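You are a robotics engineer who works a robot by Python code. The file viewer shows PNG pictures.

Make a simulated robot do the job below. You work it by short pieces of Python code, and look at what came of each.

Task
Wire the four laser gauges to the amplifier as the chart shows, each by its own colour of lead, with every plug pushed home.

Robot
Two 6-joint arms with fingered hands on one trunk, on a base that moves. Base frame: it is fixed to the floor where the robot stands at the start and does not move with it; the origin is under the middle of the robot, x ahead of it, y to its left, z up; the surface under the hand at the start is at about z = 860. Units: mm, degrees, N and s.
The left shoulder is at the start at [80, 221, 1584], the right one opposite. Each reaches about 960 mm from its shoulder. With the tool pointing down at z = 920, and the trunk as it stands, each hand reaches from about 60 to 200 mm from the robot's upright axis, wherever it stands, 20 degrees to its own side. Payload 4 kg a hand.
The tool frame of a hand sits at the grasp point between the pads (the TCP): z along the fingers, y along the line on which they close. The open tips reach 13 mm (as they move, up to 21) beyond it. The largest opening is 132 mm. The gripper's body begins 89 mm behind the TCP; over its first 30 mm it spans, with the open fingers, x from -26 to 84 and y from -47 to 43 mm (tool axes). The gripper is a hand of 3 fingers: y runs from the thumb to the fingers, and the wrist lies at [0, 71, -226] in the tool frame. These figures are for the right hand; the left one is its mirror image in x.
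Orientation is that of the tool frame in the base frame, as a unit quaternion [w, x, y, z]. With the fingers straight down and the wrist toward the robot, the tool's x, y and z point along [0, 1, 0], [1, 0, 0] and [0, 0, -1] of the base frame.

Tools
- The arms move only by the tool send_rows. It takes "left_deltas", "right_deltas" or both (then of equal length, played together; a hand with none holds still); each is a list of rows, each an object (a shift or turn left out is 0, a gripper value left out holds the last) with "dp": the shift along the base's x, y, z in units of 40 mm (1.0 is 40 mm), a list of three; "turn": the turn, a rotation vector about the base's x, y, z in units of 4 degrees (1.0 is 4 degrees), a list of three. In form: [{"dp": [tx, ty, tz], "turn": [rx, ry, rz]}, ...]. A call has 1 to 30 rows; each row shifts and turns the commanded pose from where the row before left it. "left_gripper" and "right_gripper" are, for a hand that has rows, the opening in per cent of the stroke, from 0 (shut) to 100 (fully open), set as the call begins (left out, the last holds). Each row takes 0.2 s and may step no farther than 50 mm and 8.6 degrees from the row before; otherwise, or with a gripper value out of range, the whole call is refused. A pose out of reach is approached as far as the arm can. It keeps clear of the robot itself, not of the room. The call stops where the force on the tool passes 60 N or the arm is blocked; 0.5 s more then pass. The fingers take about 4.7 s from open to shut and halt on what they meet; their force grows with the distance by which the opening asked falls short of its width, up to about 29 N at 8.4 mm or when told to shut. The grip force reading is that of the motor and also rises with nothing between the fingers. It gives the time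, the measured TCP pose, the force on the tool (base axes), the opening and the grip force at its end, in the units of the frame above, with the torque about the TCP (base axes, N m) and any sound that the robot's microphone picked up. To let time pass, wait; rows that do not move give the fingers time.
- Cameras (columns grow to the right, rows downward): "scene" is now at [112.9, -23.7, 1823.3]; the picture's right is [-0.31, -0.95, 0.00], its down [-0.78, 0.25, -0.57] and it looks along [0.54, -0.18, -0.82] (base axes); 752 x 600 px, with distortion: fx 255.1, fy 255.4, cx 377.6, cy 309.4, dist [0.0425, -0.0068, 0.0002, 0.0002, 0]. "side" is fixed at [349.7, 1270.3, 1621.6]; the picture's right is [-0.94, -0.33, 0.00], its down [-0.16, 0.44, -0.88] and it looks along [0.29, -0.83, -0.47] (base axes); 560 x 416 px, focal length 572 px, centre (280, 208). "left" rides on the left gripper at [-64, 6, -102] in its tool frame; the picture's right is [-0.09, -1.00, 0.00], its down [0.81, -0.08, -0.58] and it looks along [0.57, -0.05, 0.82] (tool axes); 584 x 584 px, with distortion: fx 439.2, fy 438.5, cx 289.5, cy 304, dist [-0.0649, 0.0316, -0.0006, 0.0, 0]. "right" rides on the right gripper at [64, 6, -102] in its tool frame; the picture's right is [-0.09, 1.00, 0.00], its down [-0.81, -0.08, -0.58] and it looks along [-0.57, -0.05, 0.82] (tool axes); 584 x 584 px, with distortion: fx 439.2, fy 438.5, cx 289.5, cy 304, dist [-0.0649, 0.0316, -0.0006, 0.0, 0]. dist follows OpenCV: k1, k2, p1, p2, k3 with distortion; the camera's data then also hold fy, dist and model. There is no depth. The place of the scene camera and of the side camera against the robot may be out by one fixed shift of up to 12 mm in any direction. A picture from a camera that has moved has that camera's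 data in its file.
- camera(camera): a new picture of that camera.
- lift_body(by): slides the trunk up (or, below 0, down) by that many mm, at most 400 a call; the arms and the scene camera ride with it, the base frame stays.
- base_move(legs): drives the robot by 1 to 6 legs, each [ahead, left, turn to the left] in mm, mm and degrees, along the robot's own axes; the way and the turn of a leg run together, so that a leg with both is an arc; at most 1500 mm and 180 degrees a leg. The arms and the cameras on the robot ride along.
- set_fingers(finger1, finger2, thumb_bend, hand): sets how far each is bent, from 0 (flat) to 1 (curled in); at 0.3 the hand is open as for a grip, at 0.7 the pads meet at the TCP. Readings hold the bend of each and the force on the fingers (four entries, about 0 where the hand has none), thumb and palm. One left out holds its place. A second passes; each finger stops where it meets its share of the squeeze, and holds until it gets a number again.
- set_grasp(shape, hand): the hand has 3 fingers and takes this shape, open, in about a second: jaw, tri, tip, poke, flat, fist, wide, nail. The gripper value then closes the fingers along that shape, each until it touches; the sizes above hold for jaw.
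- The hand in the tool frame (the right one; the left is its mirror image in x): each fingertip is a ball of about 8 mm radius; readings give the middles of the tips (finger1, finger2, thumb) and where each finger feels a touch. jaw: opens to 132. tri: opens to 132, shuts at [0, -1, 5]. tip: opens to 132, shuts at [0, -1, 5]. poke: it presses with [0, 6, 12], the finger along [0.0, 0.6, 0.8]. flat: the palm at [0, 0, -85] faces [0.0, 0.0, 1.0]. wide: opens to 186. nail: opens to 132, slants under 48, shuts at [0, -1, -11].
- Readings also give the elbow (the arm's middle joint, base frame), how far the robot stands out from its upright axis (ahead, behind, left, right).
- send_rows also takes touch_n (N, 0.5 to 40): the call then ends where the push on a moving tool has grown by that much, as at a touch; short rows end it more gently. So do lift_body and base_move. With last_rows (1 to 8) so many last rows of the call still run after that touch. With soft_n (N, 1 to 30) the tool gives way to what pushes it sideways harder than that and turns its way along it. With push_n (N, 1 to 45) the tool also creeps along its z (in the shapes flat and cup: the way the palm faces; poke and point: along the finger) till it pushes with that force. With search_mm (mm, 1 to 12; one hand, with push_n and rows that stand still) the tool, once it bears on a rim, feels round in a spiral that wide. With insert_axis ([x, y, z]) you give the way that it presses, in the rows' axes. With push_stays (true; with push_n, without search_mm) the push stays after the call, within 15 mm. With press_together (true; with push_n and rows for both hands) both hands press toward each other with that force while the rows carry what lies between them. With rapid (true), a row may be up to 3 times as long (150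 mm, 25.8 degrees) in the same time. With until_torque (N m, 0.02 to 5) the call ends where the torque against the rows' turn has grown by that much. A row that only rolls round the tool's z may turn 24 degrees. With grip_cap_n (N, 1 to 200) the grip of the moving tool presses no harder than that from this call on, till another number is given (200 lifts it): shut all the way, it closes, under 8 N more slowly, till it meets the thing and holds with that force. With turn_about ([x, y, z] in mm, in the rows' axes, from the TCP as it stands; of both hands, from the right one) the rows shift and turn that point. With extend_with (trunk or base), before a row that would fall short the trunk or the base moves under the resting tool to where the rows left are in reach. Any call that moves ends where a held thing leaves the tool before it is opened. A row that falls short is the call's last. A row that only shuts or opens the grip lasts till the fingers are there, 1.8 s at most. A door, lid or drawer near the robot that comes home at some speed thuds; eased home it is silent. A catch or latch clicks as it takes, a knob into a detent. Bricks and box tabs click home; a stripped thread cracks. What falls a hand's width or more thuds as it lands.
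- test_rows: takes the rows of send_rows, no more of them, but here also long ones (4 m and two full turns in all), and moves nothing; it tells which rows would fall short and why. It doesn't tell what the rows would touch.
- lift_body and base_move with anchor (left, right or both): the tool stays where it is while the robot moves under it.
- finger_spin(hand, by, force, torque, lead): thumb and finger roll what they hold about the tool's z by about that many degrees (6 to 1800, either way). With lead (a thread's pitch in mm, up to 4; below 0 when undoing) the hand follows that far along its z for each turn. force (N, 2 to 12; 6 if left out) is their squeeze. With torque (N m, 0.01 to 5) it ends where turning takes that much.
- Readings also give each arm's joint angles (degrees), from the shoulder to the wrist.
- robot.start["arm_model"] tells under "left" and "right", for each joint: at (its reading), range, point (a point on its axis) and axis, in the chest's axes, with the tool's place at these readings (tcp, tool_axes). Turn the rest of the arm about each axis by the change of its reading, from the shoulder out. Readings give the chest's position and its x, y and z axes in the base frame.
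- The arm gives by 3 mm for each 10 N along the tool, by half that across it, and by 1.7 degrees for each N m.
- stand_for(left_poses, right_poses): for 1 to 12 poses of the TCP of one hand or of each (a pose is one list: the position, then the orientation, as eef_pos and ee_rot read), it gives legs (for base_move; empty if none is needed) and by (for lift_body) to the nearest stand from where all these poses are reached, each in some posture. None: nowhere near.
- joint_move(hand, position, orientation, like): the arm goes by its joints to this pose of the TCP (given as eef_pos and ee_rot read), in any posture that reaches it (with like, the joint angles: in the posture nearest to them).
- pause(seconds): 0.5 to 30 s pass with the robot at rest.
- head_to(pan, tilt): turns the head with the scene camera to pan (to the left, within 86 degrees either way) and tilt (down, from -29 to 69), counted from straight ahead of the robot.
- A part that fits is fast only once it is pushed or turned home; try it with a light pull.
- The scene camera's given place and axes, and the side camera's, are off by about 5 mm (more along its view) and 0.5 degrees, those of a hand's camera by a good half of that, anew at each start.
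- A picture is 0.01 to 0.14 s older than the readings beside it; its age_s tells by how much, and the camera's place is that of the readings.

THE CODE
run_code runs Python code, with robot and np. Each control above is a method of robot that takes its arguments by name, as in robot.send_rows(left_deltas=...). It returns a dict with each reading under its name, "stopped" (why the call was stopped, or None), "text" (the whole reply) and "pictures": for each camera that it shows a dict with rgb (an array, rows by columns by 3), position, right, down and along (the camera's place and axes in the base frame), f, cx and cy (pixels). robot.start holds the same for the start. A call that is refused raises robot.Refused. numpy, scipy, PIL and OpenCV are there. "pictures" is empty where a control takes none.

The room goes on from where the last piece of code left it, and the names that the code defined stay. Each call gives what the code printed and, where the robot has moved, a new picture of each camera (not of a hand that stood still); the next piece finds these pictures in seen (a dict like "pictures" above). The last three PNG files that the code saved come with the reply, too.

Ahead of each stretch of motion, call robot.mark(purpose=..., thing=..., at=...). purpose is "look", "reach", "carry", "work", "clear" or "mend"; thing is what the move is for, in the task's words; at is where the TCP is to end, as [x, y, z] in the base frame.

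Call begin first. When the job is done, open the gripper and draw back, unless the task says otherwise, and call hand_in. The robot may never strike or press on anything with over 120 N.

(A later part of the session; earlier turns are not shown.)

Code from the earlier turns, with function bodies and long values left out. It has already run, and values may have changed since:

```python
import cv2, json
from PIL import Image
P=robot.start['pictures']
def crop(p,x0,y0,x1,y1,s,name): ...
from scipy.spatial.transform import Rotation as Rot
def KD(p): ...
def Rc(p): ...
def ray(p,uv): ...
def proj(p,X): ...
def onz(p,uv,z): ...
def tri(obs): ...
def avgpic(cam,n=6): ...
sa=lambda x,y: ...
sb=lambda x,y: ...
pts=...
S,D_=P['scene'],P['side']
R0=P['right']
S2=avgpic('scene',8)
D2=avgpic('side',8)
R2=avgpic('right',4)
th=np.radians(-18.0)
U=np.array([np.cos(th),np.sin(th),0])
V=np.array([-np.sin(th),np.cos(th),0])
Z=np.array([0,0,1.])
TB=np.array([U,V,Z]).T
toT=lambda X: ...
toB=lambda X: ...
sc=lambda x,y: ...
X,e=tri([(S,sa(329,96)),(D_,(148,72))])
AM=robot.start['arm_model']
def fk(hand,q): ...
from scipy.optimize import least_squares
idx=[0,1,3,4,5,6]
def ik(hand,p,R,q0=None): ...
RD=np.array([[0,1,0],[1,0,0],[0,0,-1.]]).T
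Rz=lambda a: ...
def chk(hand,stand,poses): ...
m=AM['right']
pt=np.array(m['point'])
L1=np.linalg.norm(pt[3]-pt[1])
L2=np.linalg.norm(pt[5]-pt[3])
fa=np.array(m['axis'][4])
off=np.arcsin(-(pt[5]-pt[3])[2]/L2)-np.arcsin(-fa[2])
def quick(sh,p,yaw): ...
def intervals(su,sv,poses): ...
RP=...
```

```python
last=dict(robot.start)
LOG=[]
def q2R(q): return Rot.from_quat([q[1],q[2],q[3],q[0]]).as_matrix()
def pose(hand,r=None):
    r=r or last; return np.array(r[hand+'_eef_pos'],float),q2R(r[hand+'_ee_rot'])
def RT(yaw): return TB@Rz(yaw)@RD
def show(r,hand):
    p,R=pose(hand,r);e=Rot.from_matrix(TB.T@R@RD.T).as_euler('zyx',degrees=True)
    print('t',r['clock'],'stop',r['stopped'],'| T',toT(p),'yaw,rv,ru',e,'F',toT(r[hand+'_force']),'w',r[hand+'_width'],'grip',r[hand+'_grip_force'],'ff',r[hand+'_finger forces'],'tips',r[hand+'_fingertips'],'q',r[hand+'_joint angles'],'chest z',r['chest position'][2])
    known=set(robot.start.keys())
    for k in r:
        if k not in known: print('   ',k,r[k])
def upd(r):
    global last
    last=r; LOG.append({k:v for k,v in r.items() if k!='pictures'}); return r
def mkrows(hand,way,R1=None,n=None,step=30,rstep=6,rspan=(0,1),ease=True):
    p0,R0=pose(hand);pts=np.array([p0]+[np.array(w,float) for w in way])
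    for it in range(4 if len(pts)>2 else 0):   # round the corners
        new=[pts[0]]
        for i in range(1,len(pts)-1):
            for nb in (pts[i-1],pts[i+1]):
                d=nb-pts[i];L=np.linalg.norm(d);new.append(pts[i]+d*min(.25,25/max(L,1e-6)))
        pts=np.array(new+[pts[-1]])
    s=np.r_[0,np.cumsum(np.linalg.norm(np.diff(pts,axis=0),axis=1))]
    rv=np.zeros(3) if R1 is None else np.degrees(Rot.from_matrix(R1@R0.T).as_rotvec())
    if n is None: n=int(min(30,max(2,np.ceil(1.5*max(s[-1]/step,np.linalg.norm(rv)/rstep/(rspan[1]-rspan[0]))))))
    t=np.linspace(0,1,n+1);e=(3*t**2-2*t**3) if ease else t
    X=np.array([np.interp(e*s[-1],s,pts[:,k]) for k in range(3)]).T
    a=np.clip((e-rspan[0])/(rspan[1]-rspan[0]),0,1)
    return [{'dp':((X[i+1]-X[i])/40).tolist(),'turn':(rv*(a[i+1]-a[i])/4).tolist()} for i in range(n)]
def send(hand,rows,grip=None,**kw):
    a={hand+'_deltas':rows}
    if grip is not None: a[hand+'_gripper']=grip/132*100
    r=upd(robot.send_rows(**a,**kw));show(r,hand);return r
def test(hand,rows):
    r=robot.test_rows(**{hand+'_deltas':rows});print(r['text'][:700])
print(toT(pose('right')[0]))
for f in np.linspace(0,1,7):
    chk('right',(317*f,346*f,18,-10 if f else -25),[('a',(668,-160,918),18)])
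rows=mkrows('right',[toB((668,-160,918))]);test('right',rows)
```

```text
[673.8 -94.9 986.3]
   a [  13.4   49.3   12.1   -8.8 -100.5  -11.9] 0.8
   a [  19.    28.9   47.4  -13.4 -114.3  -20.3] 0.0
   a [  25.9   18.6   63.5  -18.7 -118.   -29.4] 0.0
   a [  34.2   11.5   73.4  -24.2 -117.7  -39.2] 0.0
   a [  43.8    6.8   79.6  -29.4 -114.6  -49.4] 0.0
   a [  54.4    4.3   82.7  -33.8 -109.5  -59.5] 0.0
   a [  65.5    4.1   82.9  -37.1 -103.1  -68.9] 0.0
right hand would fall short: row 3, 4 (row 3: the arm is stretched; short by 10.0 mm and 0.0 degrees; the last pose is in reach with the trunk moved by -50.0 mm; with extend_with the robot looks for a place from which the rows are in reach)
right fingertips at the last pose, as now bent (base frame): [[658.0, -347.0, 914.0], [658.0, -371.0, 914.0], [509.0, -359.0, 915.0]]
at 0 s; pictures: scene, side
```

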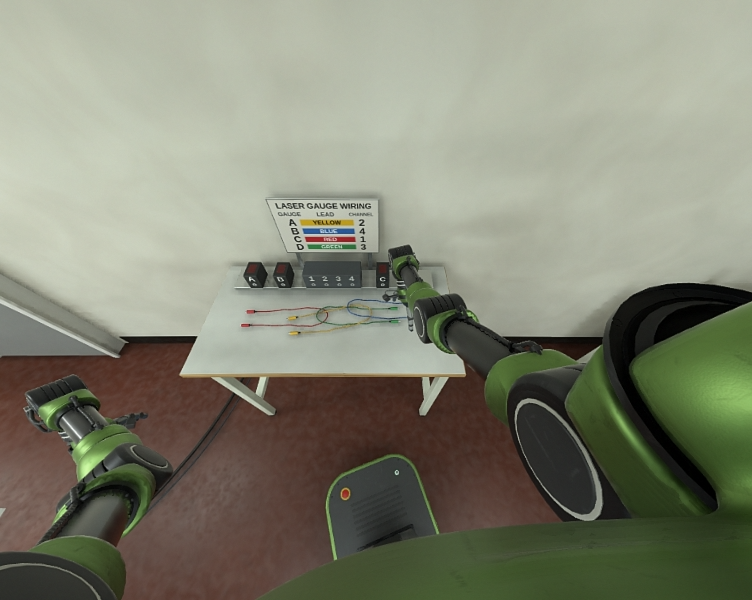

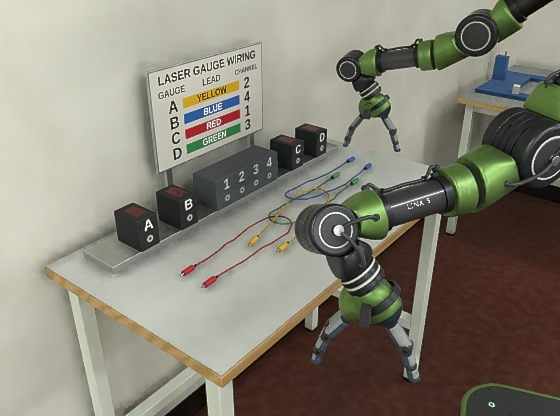

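```python
Ry=lambda a:Rot.from_euler('y',a,degrees=True).as_matrix()
Rx=lambda a:Rot.from_euler('x',a,degrees=True).as_matrix()
def chkR(hand,stand,p,Rt):
    su,sv,sh,dz=stand
    pc=Rz(-sh)@(np.array(p,float)-[su,sv,0])-[4,0,1580+dz]
    q,e=ik(hand,pc,Rz(-sh)@Rt);print('  ',q[idx],round(e,1))
Ra=Rz(8)@Ry(-15)@RD;print(Ra[:,2]*100)
pa=(715,-165,940)
for f in np.linspace(0,1,7): chkR('right',(317*f,346*f,18,0),pa,Ra)
rows=mkrows('right',[toB(pa)],TB@Ra,n=8);test('right',rows)
for dz in (0,-25): chk('right',(317,346,18,dz),RP)
```

```text
[ 25.6   3.6 -96.6]
   [ 15.8  38.9  33.9  -2.5 -97.8  -5.5] 0.0
   [  21.8   25.2   57.3   -5.3 -107.1  -12.3] 0.0
   [  29.1   16.7   70.2   -8.6 -110.5  -20.4] 0.0
   [  37.7   10.6   78.5  -12.3 -111.2  -29.9] 0.0
   [  47.5    6.7   83.6  -16.  -109.9  -40.3] 0.0
   [  58.1    5.    85.6  -19.4 -107.   -51.1] 0.0
   [  68.9    5.6   84.9  -22.  -103.1  -61.6] 0.0
every row is in reach
right fingertips at the last pose, as now bent (base frame): [[701.0, -380.0, 956.0], [696.0, -403.0, 956.0], [557.0, -366.0, 918.0]]
   b1 [ 60.2  42.7  12.1 -20.2 -89.1 -25.5] 5.7
   b2 [  63.4   21.1   50.2  -27.9 -100.5  -43.2] 0.0
   g1 [  48.3   12.8   62.2  -20.3 -109.9  -31.1] 0.0
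   g2 [  53.3    3.1   74.6  -23.5 -110.6  -37.1] 0.0
   4 [ 12.4   4.7  79.3 -39.9 -89.2 -82. ] 0.0
   B [-23.8  31.6  39.9 -29.  -99.5 -45.8] 0.0
   D [  47.6   14.7   66.5  -38.4  -64.5 -107.8] 0.0
   3 [  4.1   6.4  77.3 -38.8 -94.1 -75.4] 0.0
   b1 [  60.2   36.2   29.2  -20.5 -100.2  -29.4] 0.0
   b2 [  63.4   18.9   57.9  -28.5 -105.5  -45.9] 0.0
   g1 [  48.3   11.3   68.7  -21.  -114.5  -33. ] 0.0
   g2 [  53.3    1.9   80.3  -24.3 -114.7  -39. ] 0.0
   4 [ 12.4   4.   84.4 -39.9 -92.5 -84.8] 0.0
   B [ -23.8   28.9   48.8  -29.7 -105.   -49. ] 0.0
   D [  47.6   13.7   72.1  -37.2  -68.2 -110.9] 0.0
   3 [  4.1   5.7  82.4 -39.1 -97.5 -78.1] 0.0
at 0 s; pictures: scene, side
```

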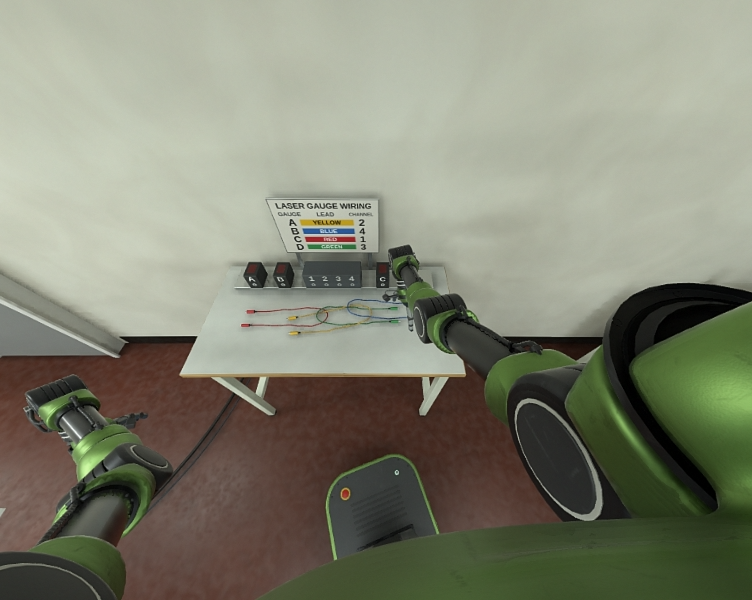

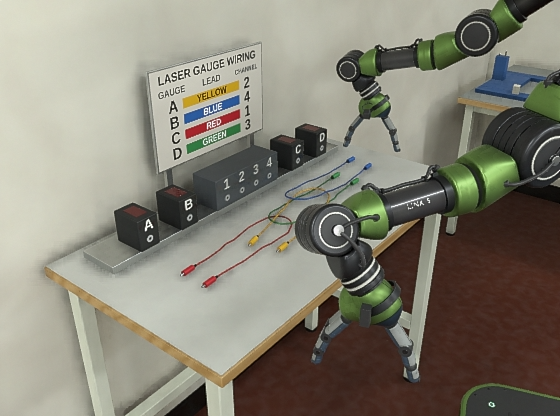

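```python
pa=(720,-150,942)
robot.mark(purpose='reach',thing='plug of the blue lead',at=toB((798,-195,875)).tolist())
rows=mkrows('right',[toB(pa)],TB@Ra,n=10)
r=send('right',rows,grip=28)
print(r['text'])
V1=avgpic('right',3)
Image.fromarray(V1['rgb']).resize((1168,1168),Image.BICUBIC).save('a.png')
```

```text
t 3.2 stop None | T [ 718.7 -151.2  943. ] yaw,rv,ru [  8.  -14.8   1.9] F [-0.6  0.3  0.3] w 27.4 grip 0.1 ff [0.0, 0.0, 0.1, 0.1, 0.1, 0.0] tips [[12.3, 21.9, 4.7], [-12.0, 22.3, 4.6], [-0.9, -22.9, 4.1]] q [14.7, 38.9, 0.0, 34.5, -2.0, -98.2, -4.3] chest z 1584.3
    right joints allow a turn about the tool's z of [180.0, -170.0]
clock: 3.2
left_eef_pos: [441.6, 592.6, 985.5]
left_ee_rot: [0.001, 0.707, 0.707, -0.002]
left_force: [-0.5, -0.2, -0.3]
left_moment: [-0.02, 0.0, 0.02]
left_width: 131.8
left_grip_force: 0.0
left_shape: jaw
left_bend: [0.3, 0.3, 0.3]
left_finger forces: [0.0, 0.0, 0.1, 0.0, 0.1, 0.1]
left_fingertips: [[-11.6, 74.2, 4.0], [12.2, 74.5, 5.2], [0.3, -74.9, 5.1]]
left_joint angles: [40.9, 32.3, 0.0, 51.7, -27.3, -113.8, -45.4]
left_elbow: [255.0, 372.8, 1287.9]
right_eef_pos: [636.8, -365.9, 943.0]
right_ee_rot: [0.101, 0.761, 0.636, 0.082]
right_force: [-0.5, 0.5, 0.3]
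right_moment: [-0.02, -0.02, -0.03]
right_width: 27.4
right_grip_force: 0.1
right_shape: jaw
right_bend: [0.61, 0.61, 0.62]
right_finger forces: [0.0, 0.0, 0.1, 0.1, 0.1, 0.0]
right_fingertips: [[12.3, 21.9, 4.7], [-12.0, 22.3, 4.6], [-0.9, -22.9, 4.1]]
right_joint angles: [14.7, 38.9, 0.0, 34.5, -2.0, -98.2, -4.3]
right_elbow: [336.6, -289.4, 1316.7]
right joints allow a turn about the tool's z of: [180.0, -170.0]
trunk travel left (down, up): [-836.0, 4.0]
robot x, y, heading: [0.2, 0.9, 0.4]
stands out: [706.0, 290.0, 650.0, 417.0]
chest position: [4.4, 1.3, 1584.3]
chest axes: [[1.0, 0.0, -0.0031], [0.0, 1.0, -0.0006], [0.0031, 0.0006, 1.0]]
head pan, tilt: [-18.0, 54.9]
at 3 s; pictures: scene, right, side, a.png
```

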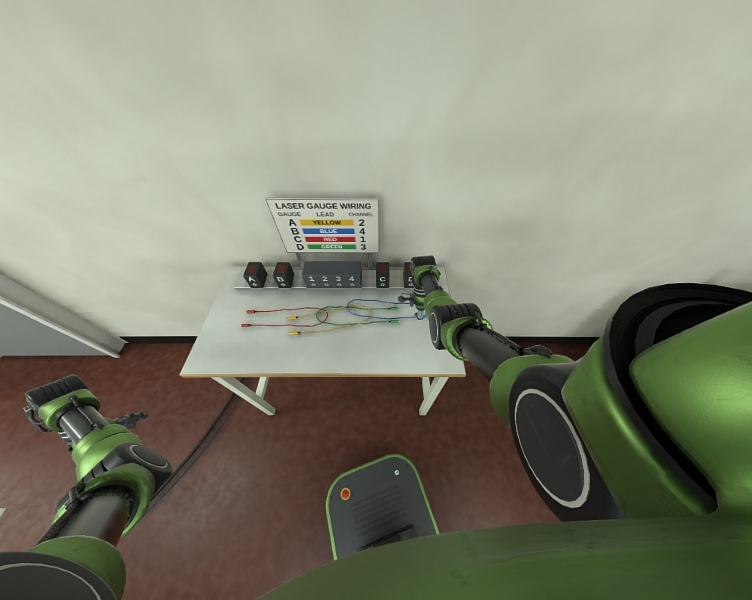

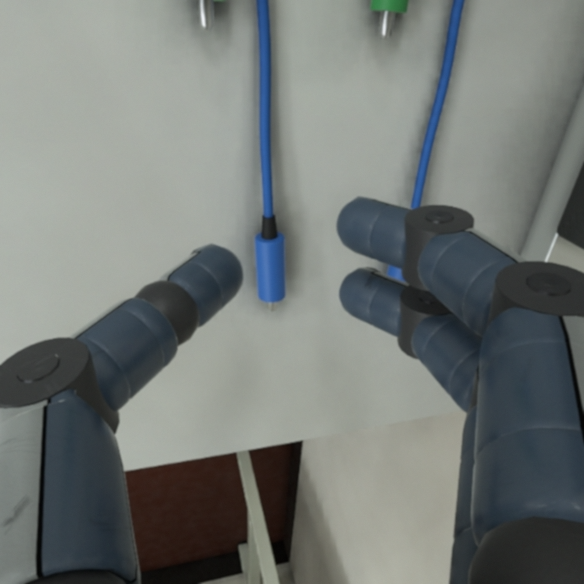

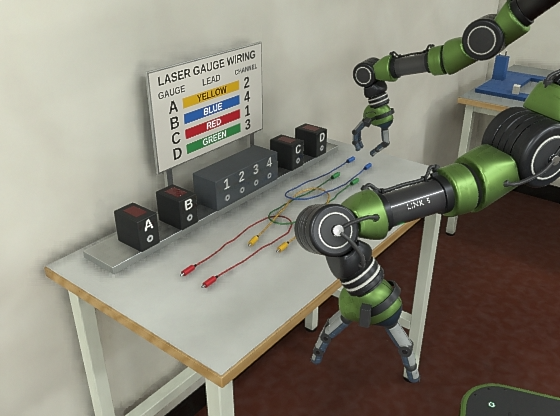

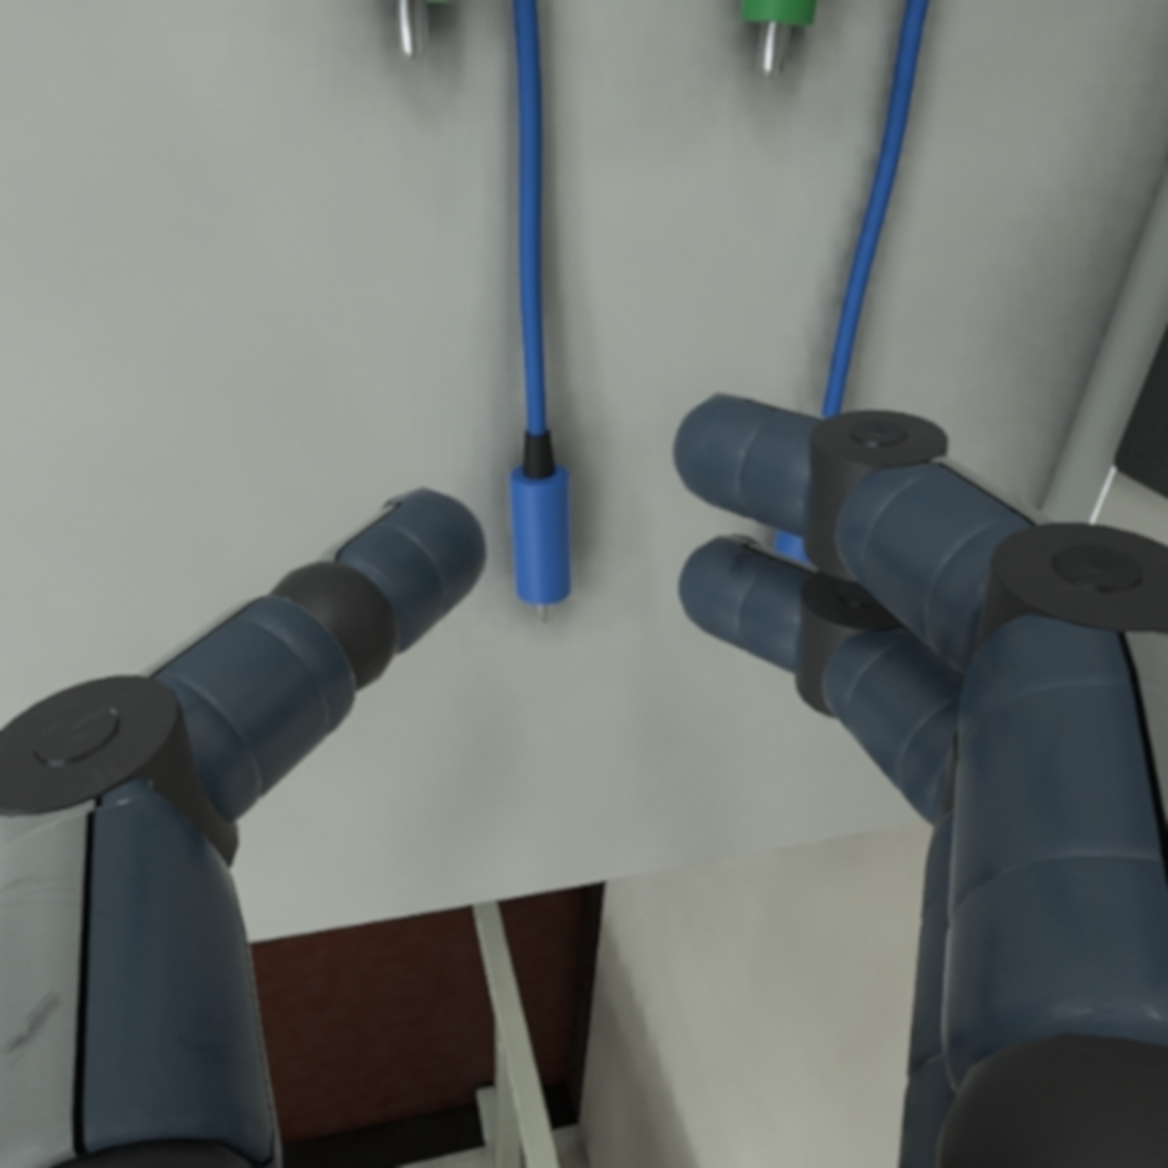

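```python
s2=lambda x,y:((x+.5)/2-.5,(y+.5)/2-.5)
for n,a,b in [('g2 tip',(158,399),(410,57)),('g1 tip',(521,487),(769,74)),('b2 boot',(163,767),(537,433)),('b2 tip',(104,953),(543,620))]:
    X,e=tri([(R2,sc(*a)),(V1,s2(*b))]);print(n,toT(X),e)
g=toB((332,326,0));print(g)
r=upd(robot.base_move(legs=[[float(g[0]),float(g[1]),0]],anchor='right'));show(r,'right');print(r['robot x, y, heading'],r['chest position'],r['chest axes'])
V2=avgpic('right',3)
```

```text
g2 tip [705.8 -92.7 866.1] [0.4, 0.4]
g1 tip [772.5 -92.9 866.8] [0.5, 0.5]
b2 boot [ 728.9 -163.   865.9] [0.6, 0.6]
b2 tip [ 731.8 -214.6  863.2] [0.7, 0.7]
[416.5 207.5   0. ]
t 13.3 stop None | T [ 722.7 -155.5  942.7] yaw,rv,ru [  7.1 -14.8   1.8] F [-0.9  1.  -0.1] w 27.4 grip 0.0 ff [0.0, 0.2, 0.0, 0.0, 0.0, 0.1] tips [[12.3, 21.9, 4.7], [-12.0, 22.3, 4.6], [-0.9, -22.9, 4.1]] q [67.4, 0.4, 0.0, 91.3, -21.5, -104.7, -60.3] chest z 1582.5
[424.7, 203.4, -1.0] [432.3, 205.2, 1582.5] [[0.9999, -0.0169, -0.0016], [0.0169, 0.9999, -0.0003], [0.0016, 0.0002, 1.0]]
at 13 s; pictures: scene, right, left, side
```

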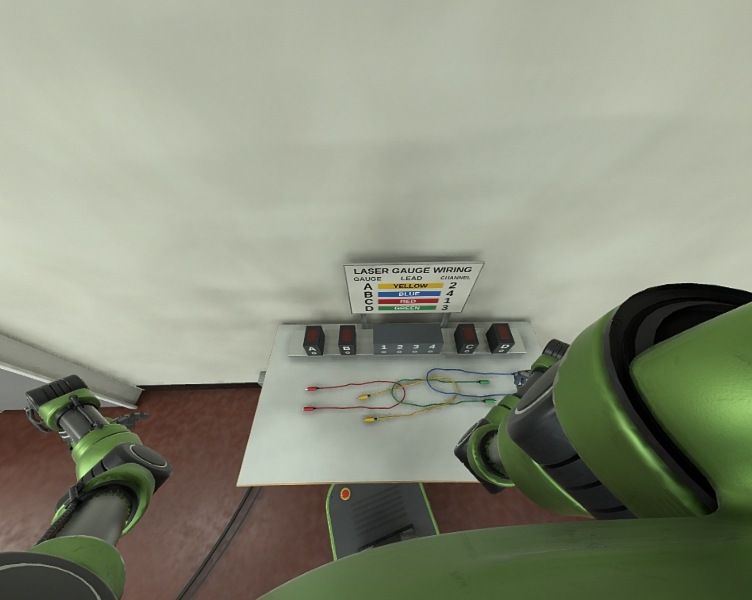

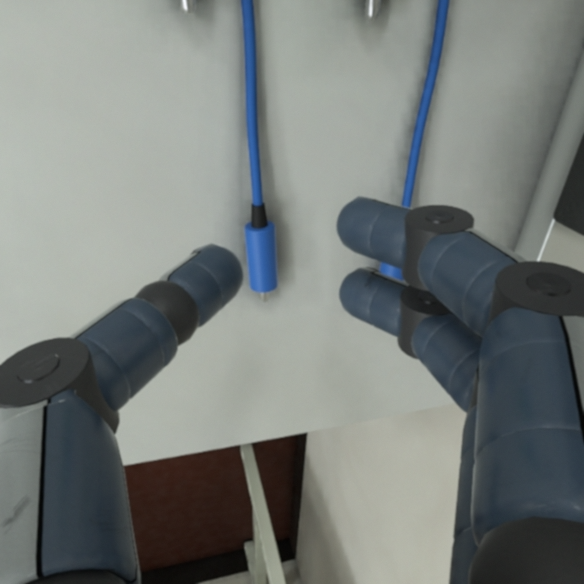

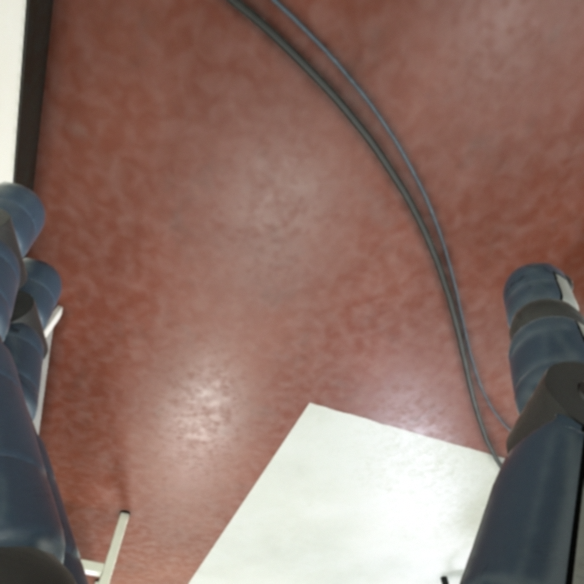

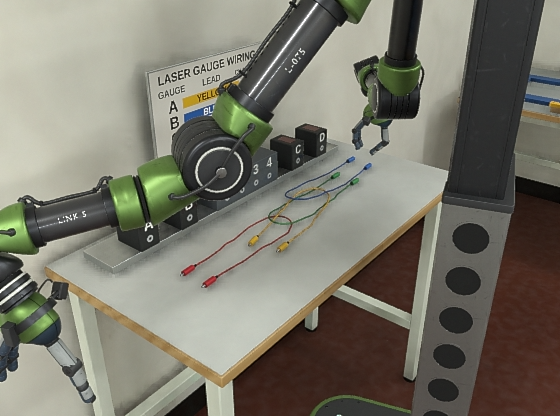

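```python
from scipy.ndimage import map_coordinates, gaussian_filter
from scipy.spatial import ConvexHull
def cness(rgb,c):
    r,g,b=[rgb[...,i].astype(float) for i in range(3)]
    return {'blue':b-r,'green':g-(r+b)/2,'red':r-(g+b)/2,'yellow':(r+g)/2-b}[c]
def axis_of(yaw,pit):  # pin direction in the table frame; pit>0 is up
    y,p=np.radians([yaw,pit]);return np.array([np.cos(y)*np.cos(p),np.sin(y)*np.cos(p),np.sin(p)])
def rims(c,a,r,s0,s1,n=72):
    e1=np.cross(a,Z);e1/=np.linalg.norm(e1);e2=np.cross(a,e1);t=np.linspace(0,2*np.pi,n,endpoint=False)
    ring=r*(np.outer(np.cos(t),e1)+np.outer(np.sin(t),e2))
    return np.r_[c+s0*a+ring,c+s1*a+ring]
def projT(p,X): return proj(p,np.atleast_2d(X)@TB.T)
def sil(p,x):  # x: front-face centre(3), yaw, pitch, r, L
    uv=projT(p,rims(x[:3],axis_of(x[3],x[4]),x[5],0,-x[6]));h=ConvexHull(uv);return uv[h.vertices],h.equations
def edges(p,x,col,w):
    C=gaussian_filter(cness(p['rgb'],col),0.6);poly,eq=sil(p,x);out=[]
    pp=np.r_[poly,poly[:1]];s=np.r_[0,np.cumsum(np.linalg.norm(np.diff(pp,axis=0),axis=1))];cen=poly.mean(0)
    for si in np.arange(0,s[-1],1.5):
        q=np.array([np.interp(si,s,pp[:,0]),np.interp(si,s,pp[:,1])]);n=eq[np.argmax(eq[:,:2]@q+eq[:,2]),:2]
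        if min(q)<3 or max(q)>580: continue
        t=np.arange(-w-3,w+3.01,.25);L=q+np.outer(t,n);v=map_coordinates(C,[L[:,1],L[:,0]],order=1,mode='nearest')
        g=-np.gradient(gaussian_filter(v,2));i=12+np.argmax(g[12:-12])
        if i in(12,len(t)-13) or v[i-12]-v[i+12]<28: continue
        o=np.clip(L[i+12].round().astype(int),0,583);c=p['rgb'][o[1],o[0]].astype(float)
        if c[2]>1.36*c[0] or c.sum()<95: continue   # finger or boot beyond
        d=.5*(g[i-1]-g[i+1])/(g[i-1]-2*g[i]+g[i+1]-1e-9);out.append(q+n*(t[i]+.25*d))
    return np.array(out).reshape(-1,2)
def fitplug(ps,x0,col,sig,ws=(8,5,3,2),verbose=True):
    x0=np.array(x0,float);x=x0.copy();sig=np.array(sig,float)
    for w in ws:
        E=[edges(p,x,col,w) for p in ps]
        def f(y):
            rr=[]
            for p,e in zip(ps,E):
                eq=sil(p,y)[1];d=(e@eq[:,:2].T+eq[:,2]).max(1);k=.25*w
                rr.append(np.sign(d)*k*np.sqrt(np.log1p((d/k)**2)))
            return np.r_[np.concatenate(rr),(y-x0)/sig]
        s=least_squares(f,x,diff_step=None,x_scale=np.minimum(sig,1),method='lm');x=s.x
    n=sum(map(len,E))
    if verbose: print(col,np.round(x,2).tolist(),'n',n,'rms',round(float(np.sqrt(np.mean(s.fun[:n]**2))),2))
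    return x,E
def overlay(p,x,E=None,name='a.png',half=70,s=7,extra=None,cen=None):
    poly,_=sil(p,x);c=(poly.mean(0) if cen is None else np.array(cen)).astype(int);x0,y0=np.clip(c-half,0,584-2*half)
    im=cv2.resize(p['rgb'][y0:y0+2*half,x0:x0+2*half],None,fx=s,fy=s,interpolation=cv2.INTER_CUBIC)
    T=lambda uv:((np.atleast_2d(uv)-[x0,y0]+.5)*s-.5).round().astype(np.int32)
    cv2.polylines(im,[T(poly)],True,(255,255,255),1)
    a=axis_of(x[3],x[4]);uv=projT(p,rims(x[:3],a,2,0,PIN));cv2.polylines(im,[T(uv[ConvexHull(uv).vertices])],True,(255,0,255),1)
    if E is not None:
        for e in T(E): cv2.circle(im,tuple(int(k) for k in e),2,(255,128,0),-1)
    for X in (extra or []): cv2.polylines(im,[T(projT(p,X))],True,(0,255,255),1)
    Image.fromarray(im).save(name)
PIN=12
xg1,E=fitplug([R2],[772,-83,866.5,-91,0,6.5,30],'green',[50,50,.01,20,.01,2,5]);overlay(R2,xg1,E[0],'a.png')
xg2,E=fitplug([R2],[705,-83,866.5,-90,0,6.5,30],'green',[50,50,.01,20,.01,2,5])
for p in (R2,V1,V2): xb2,E=fitplug([p],[731,-203,866.5,-87,0,6.5,30],'blue',[50,50,.01,20,.01,2,5])
overlay(V2,xb2,E[0],'b.png')
print(toT(onz(R2,(437,352),866.5)))
xb1,E=fitplug([R2],[797,-216,866.5,-95,0,6.5,30],'blue',[50,50,.01,20,.01,2,5]);overlay(R2,xb1,E[0],'c.png')
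```

```text
green [771.67, -84.45, 866.5, -91.93, 0.0, 6.49, 30.72] n 122 rms 0.17
green [704.88, -84.06, 866.5, -90.68, 0.0, 6.57, 30.67] n 127 rms 0.18
blue [729.66, -203.09, 866.5, -87.27, -0.0, 6.48, 30.7] n 80 rms 0.13
blue [731.36, -202.75, 866.5, -87.2, -0.0, 6.58, 30.47] n 111 rms 0.14
blue [730.68, -203.86, 866.5, -87.16, -0.0, 6.6, 30.39] n 114 rms 0.16
[ 798.8 -201.4  866.5]
blue [797.2, -215.78, 866.5, -93.13, -0.0, 6.4, 30.89] n 78 rms 0.13
at 13 s; pictures: a.png, b.png, c.png
```

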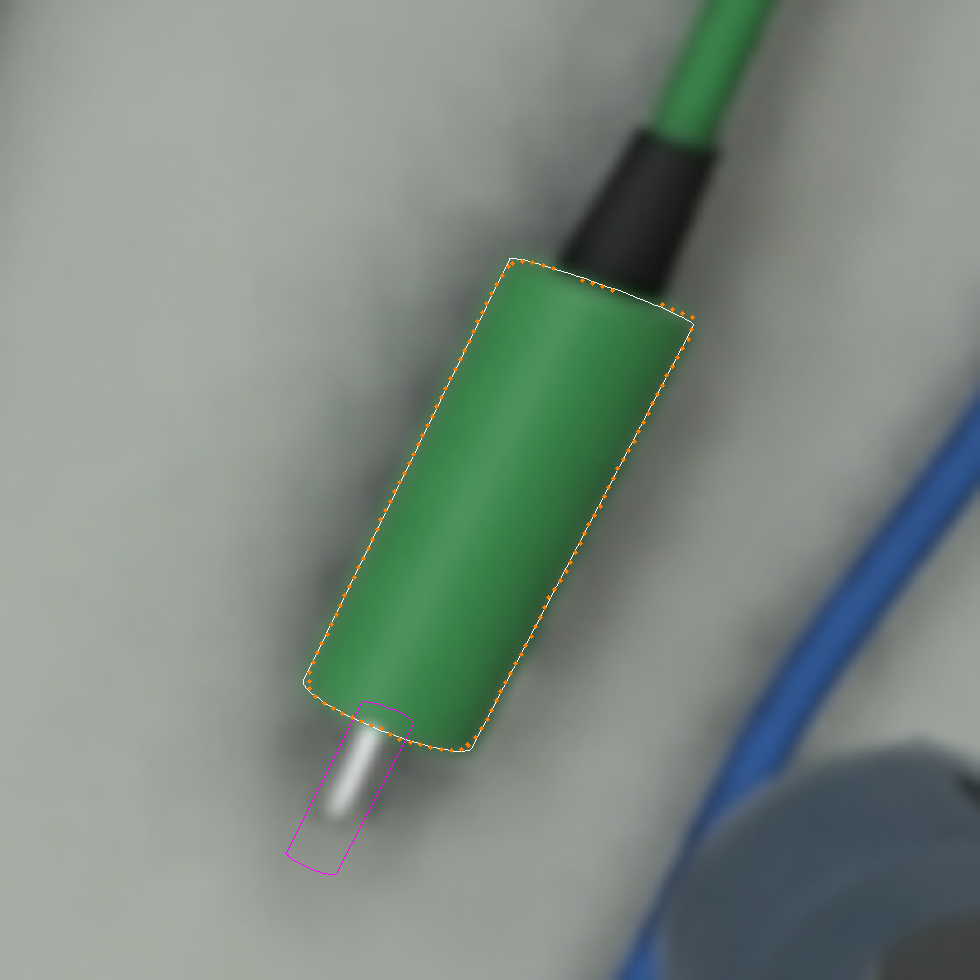

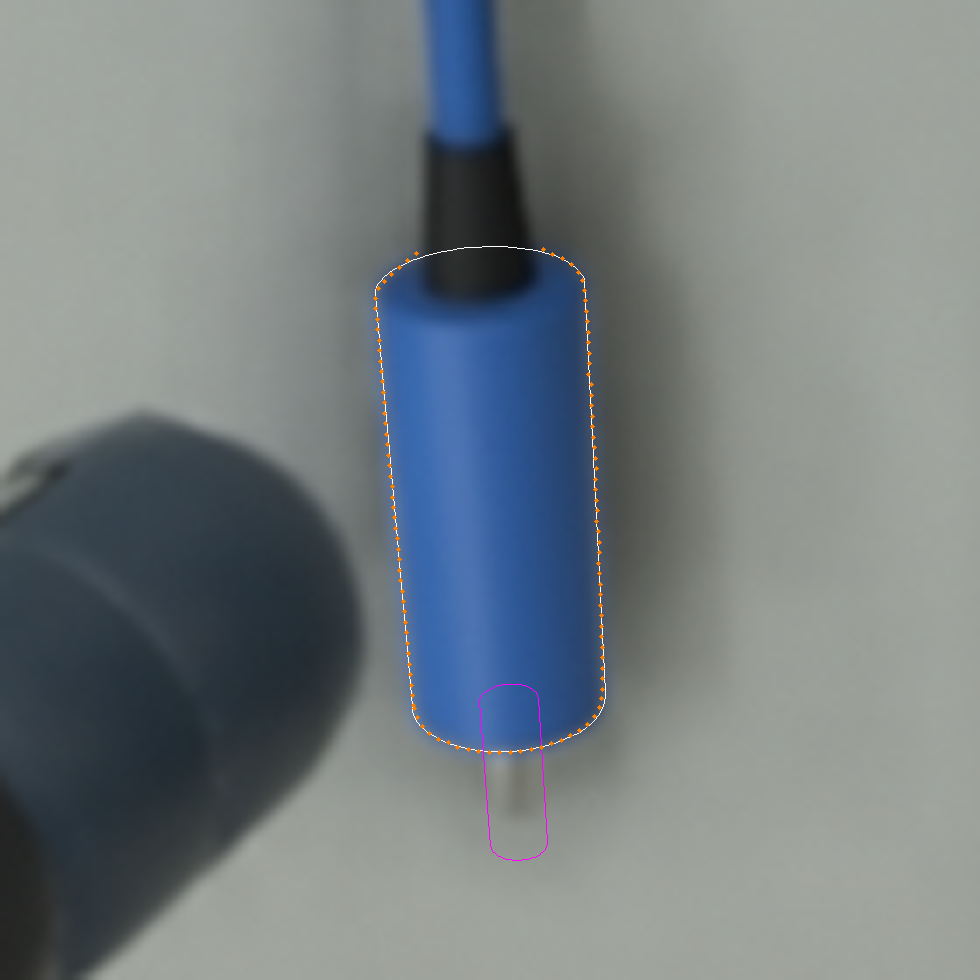

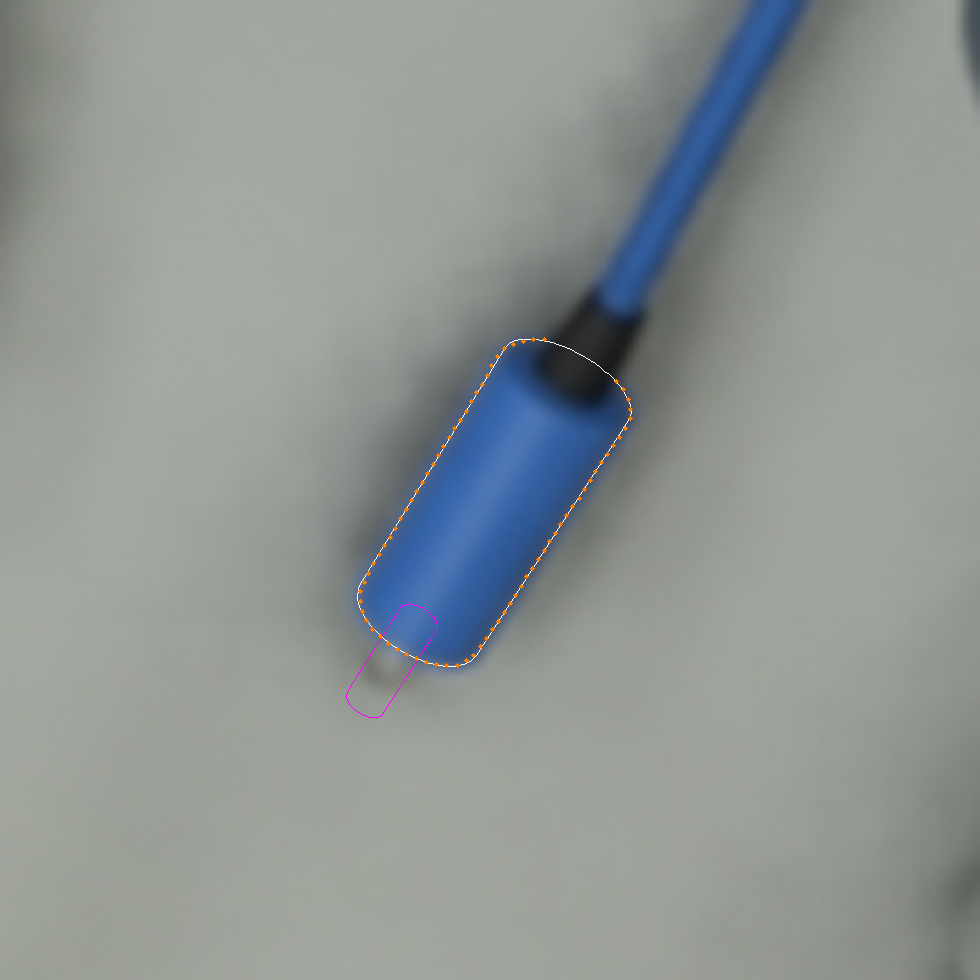

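```python
PIN=10
def ballpts(p,c,r):
    d=c-p['position'];L=np.linalg.norm(d);d=d/L;e1=np.cross(d,[1,0,0]);e1/=np.linalg.norm(e1);e2=np.cross(d,e1);t=np.linspace(0,2*np.pi,60)
    return proj(p,c-d*r*r/L+r*np.sqrt(1-(r/L)**2)*(np.outer(np.cos(t),e1)+np.outer(np.sin(t),e2)))
def tipov(p,r,hand,name,box=(170,170,430,360),s=5):
    x0,y0,x1,y1=box;im=cv2.resize(p['rgb'][y0:y1,x0:x1],None,fx=s,fy=s,interpolation=cv2.INTER_CUBIC)
    t,R=pose(hand,r)
    for c in r[hand+'_fingertips']:
        uv=ballpts(p,t+R@np.array(c),8);cv2.polylines(im,[((uv-[x0,y0]+.5)*s-.5).round().astype(np.int32)],True,(255,0,0),1)
    Image.fromarray(im).save(name)
tipov(V2,last,'right','a.png')
tipov(R2,robot.start,'right','b.png',(0,150,584,360),3)
tipov(P['left'],robot.start,'left','c.png',(0,150,584,360),3)
np.set_printoptions(precision=3)
for p,r,h in [(R2,robot.start,'right'),(V1,LOG[0],'right'),(V2,last,'right'),(P['left'],robot.start,'left')]:
    t,R=pose(h,r);print((p['position']-t)@R,(R.T@Rc(p)).T.ravel())
np.set_printoptions(precision=1)
```

```text
[  63.193    5.205 -100.415] [-0.094  0.996 -0.003 -0.814 -0.078 -0.576 -0.574 -0.051  0.817]
[  64.322    5.279 -101.405] [-0.092  0.996 -0.    -0.816 -0.075 -0.574 -0.571 -0.052  0.819]
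[  62.943    5.254 -102.711] [-0.094  0.996 -0.003 -0.813 -0.079 -0.577 -0.575 -0.052  0.817]
[ -63.534    5.355 -102.039] [-0.093 -0.996  0.001  0.812 -0.077 -0.579  0.576 -0.053  0.816]
at 13 s; pictures: a.png, b.png, c.png
```

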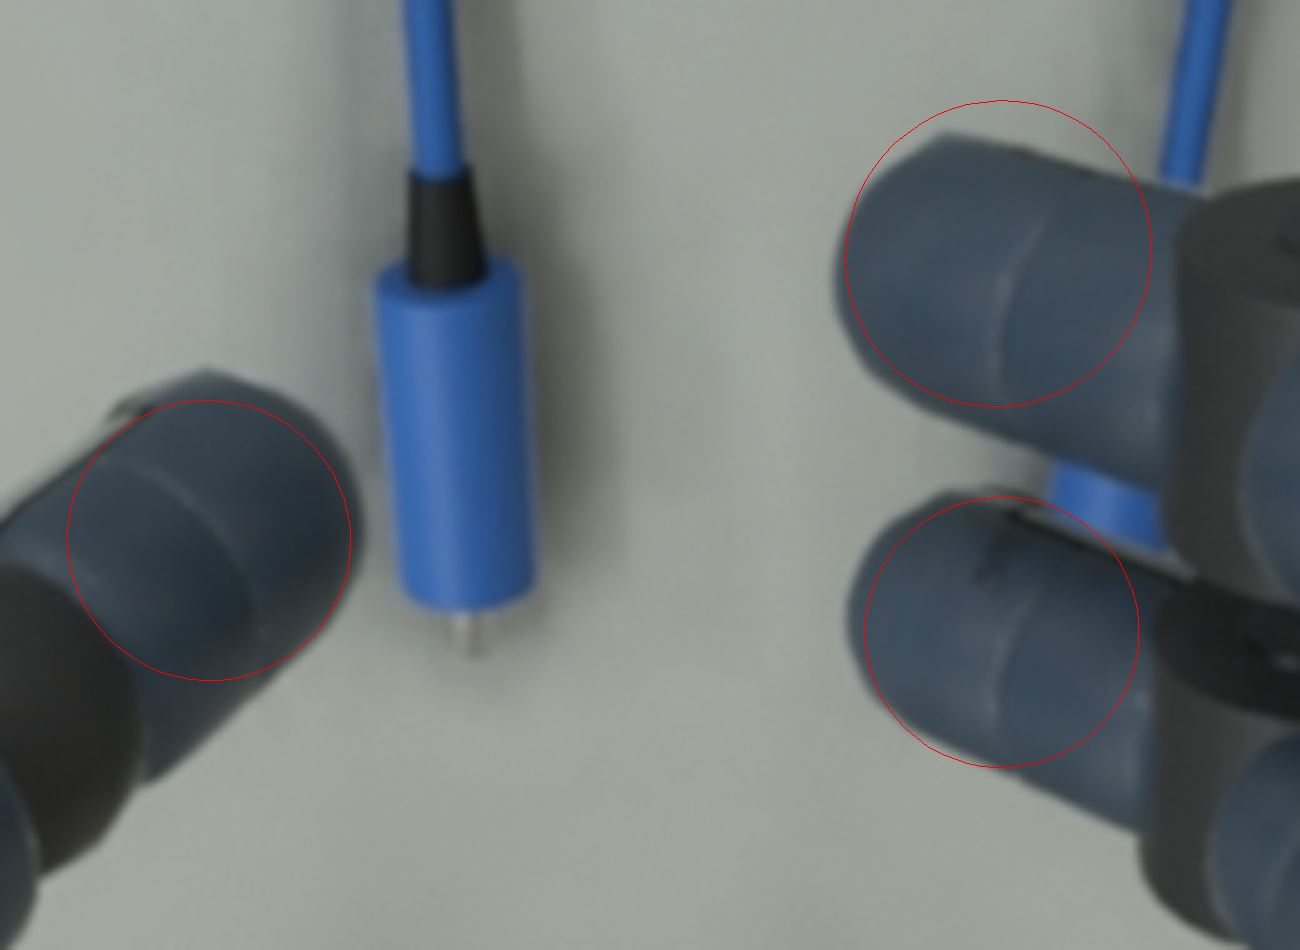

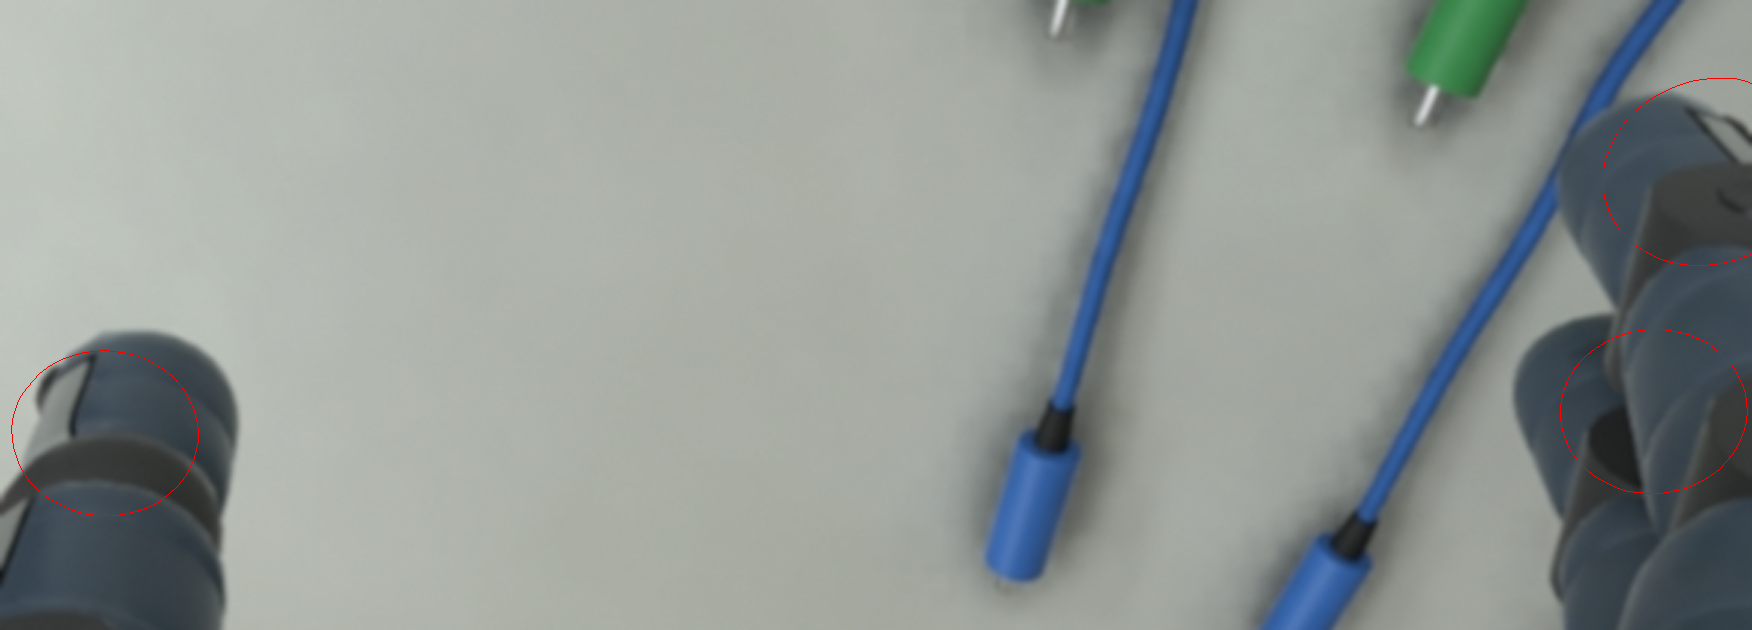

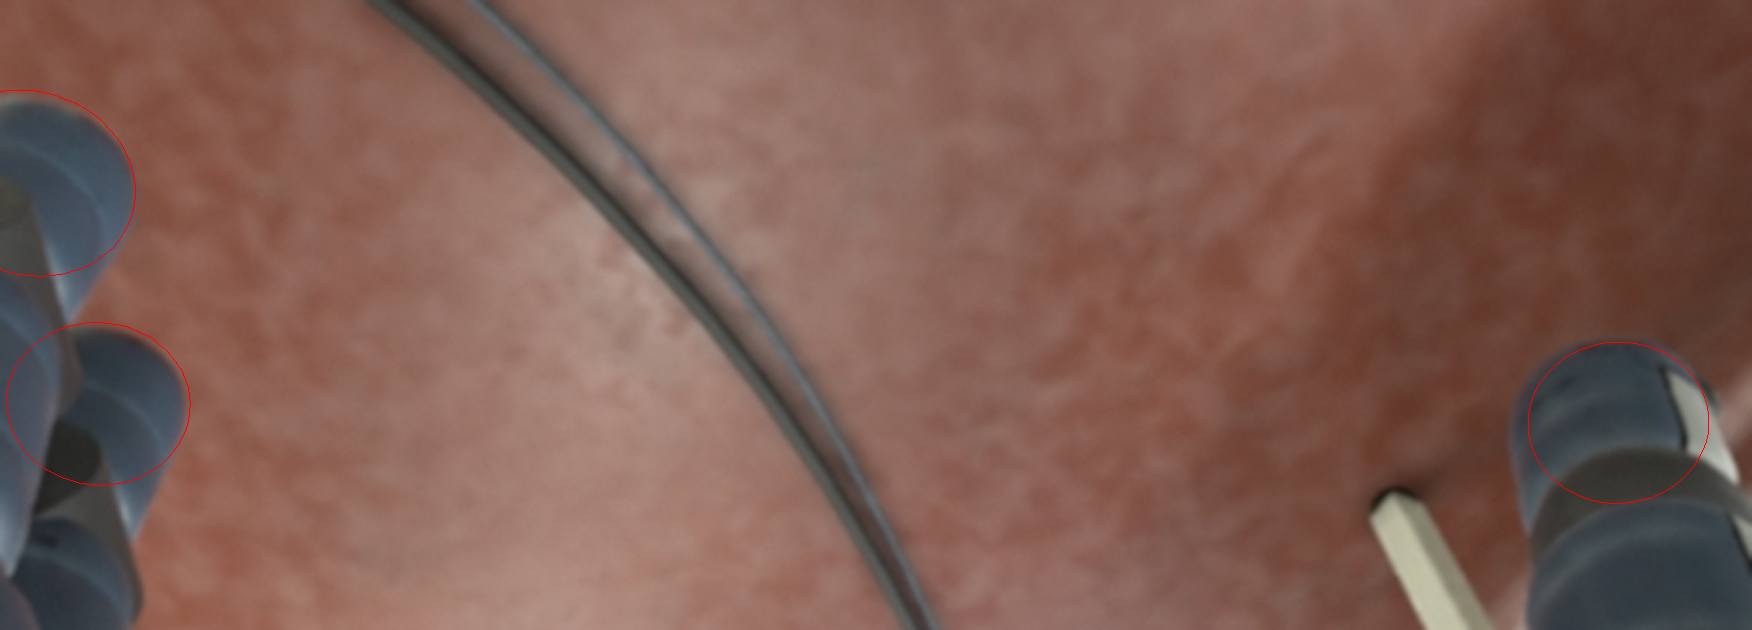

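```python
CAMR={'right':np.array([[-.093,.996,-.001],[-.813,-.077,-.577],[-.574,-.052,.817]]).T,'left':np.array([[-.093,-.996,.001],[.813,-.077,-.577],[.574,-.052,.817]]).T}
for h in CAMR:
    u_,s_,v_=np.linalg.svd(CAMR[h]);CAMR[h]=u_@v_
CAMP={'right':np.array([63.6,5.6,-101.8]),'left':np.array([-63.6,5.6,-101.8])}
def toolcam(p,h,d=np.zeros(3)):
    q=dict(p);q['position']=CAMP[h]+d;q['right'],q['down'],q['along']=CAMR[h].T;return q
def arc(p,c,r,a0,a1,w=7):
    G=gaussian_filter(p['rgb'][...,0].astype(float),.6);out=[]
    for a in np.radians(np.arange(a0,a1,4)):
        n=np.array([np.cos(a),np.sin(a)]);t=np.arange(r-w,r+w,.1);L=np.array(c)+np.outer(t,n)
        v=map_coordinates(G,[L[:,1],L[:,0]],order=1);g=np.gradient(gaussian_filter(v,5));i=np.argmax(g)
        if g[i]>.6 and 0<i<len(t)-1: out.append(L[i])
    return np.array(out)
obs=[(V2,arc(V2,(367,224),30,120,215),(12,22.0,4.7),0),(V2,arc(V2,(365,294),26,115,220),(-12,22.0,4.7),0),(V2,arc(V2,(214,274),29,-60,45),(0,-22.7,4.3),1),
     (R2,arc(R2,(50,290),29,-80,10),(0,-74.9,4.3),1),(R2,arc(R2,(551,212),31,160,240),(12,74.2,4.8),0),(R2,arc(R2,(531,282),27,165,250),(-12,74.2,4.8),0)]
def fcal(x,obs,h):
    rr=[]
    for p,E,c,th_ in obs:
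        q=toolcam(p,h,x[:3])
        for e in E:
            o,d=ray(q,e);rr.append(np.linalg.norm(np.cross(np.array(c)-o,d))-x[3+th_])
    return np.r_[rr,(x[3]-8)*2,(x[4]-8.7)*2]
s=least_squares(fcal,[0,0,0,8,8.7],args=(obs,'right'),loss='soft_l1',f_scale=.2);print(np.round(s.x,2).tolist(),np.median(abs(s.fun)),s.x[:3]@CAMR['right'])
DC={'right':s.x[:3].copy()}
L0=P['left']
obsl=[(L0,arc(L0,(14,215),31,-80,15),(-12,74.2,4.8),0),(L0,arc(L0,(35,288),27,-75,15),(12,74.2,4.8),0),(L0,arc(L0,(534,294),30,175,260),(0,-74.9,4.3),1)]
s=least_squares(lambda x:np.r_[fcal(np.r_[x,s.x[3:]],obsl,'left'),x*.1],[0,0,0.],loss='soft_l1',f_scale=.2);print(np.round(s.x,2).tolist(),np.median(abs(s.fun)))
DC['left']=s.x.copy()
def fixcam(p,h,r=None):
    "camera pose from both pose readings, with the mounting error taken out"
    t,R=pose(h,r);R1=Rc(p)@CAMR[h].T;t1=p['position']-R1@CAMP[h]
    Rm=Rot.from_matrix([R,R1]).mean().as_matrix();tm=(t+t1)/2
    q=dict(p);q['raw']=(t,R,t1,R1);q['position']=tm+Rm@(CAMP[h]+DC[h]);q['right'],q['down'],q['along']=(Rm@CAMR[h]).T;q['t']=tm;q['R']=Rm;return q
R2f=fixcam(R2,'right',robot.start);V1f=fixcam(V1,'right',LOG[0]);V2f=fixcam(V2,'right',last)
tipov(V2f,last,'right','a.png');tipov(R2f,robot.start,'right','b.png',(0,150,584,360),3)
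xb2,E=fitplug([R2f,V1f,V2f],[731,-201,870,-87,0,6.5,30],'blue',[50,50,20,20,.01,2,5])
for n,a,b in [('g2 tip',(158,399),(410,57)),('g1 tip',(521,487),(769,74))]:
    X,e=tri([(R2f,sc(*a)),(V1f,s2(*b))]);print(n,toT(X),e)
```

```text
[2.68, 0.11, -7.17, 7.95, 7.98] 0.13154328354143896 [-0.1  1.9 -7.4]
[-0.97, -1.67, -1.5] 0.11074845103973718
blue [728.0, -198.16, 877.75, -87.1, -0.0, 6.41, 29.69] n 303 rms 0.43
g2 tip [704.7 -90.7 872.4] [0.3, 0.3]
g1 tip [773.  -91.2 870.7] [0.2, 0.2]
at 13 s; pictures: a.png, b.png
```

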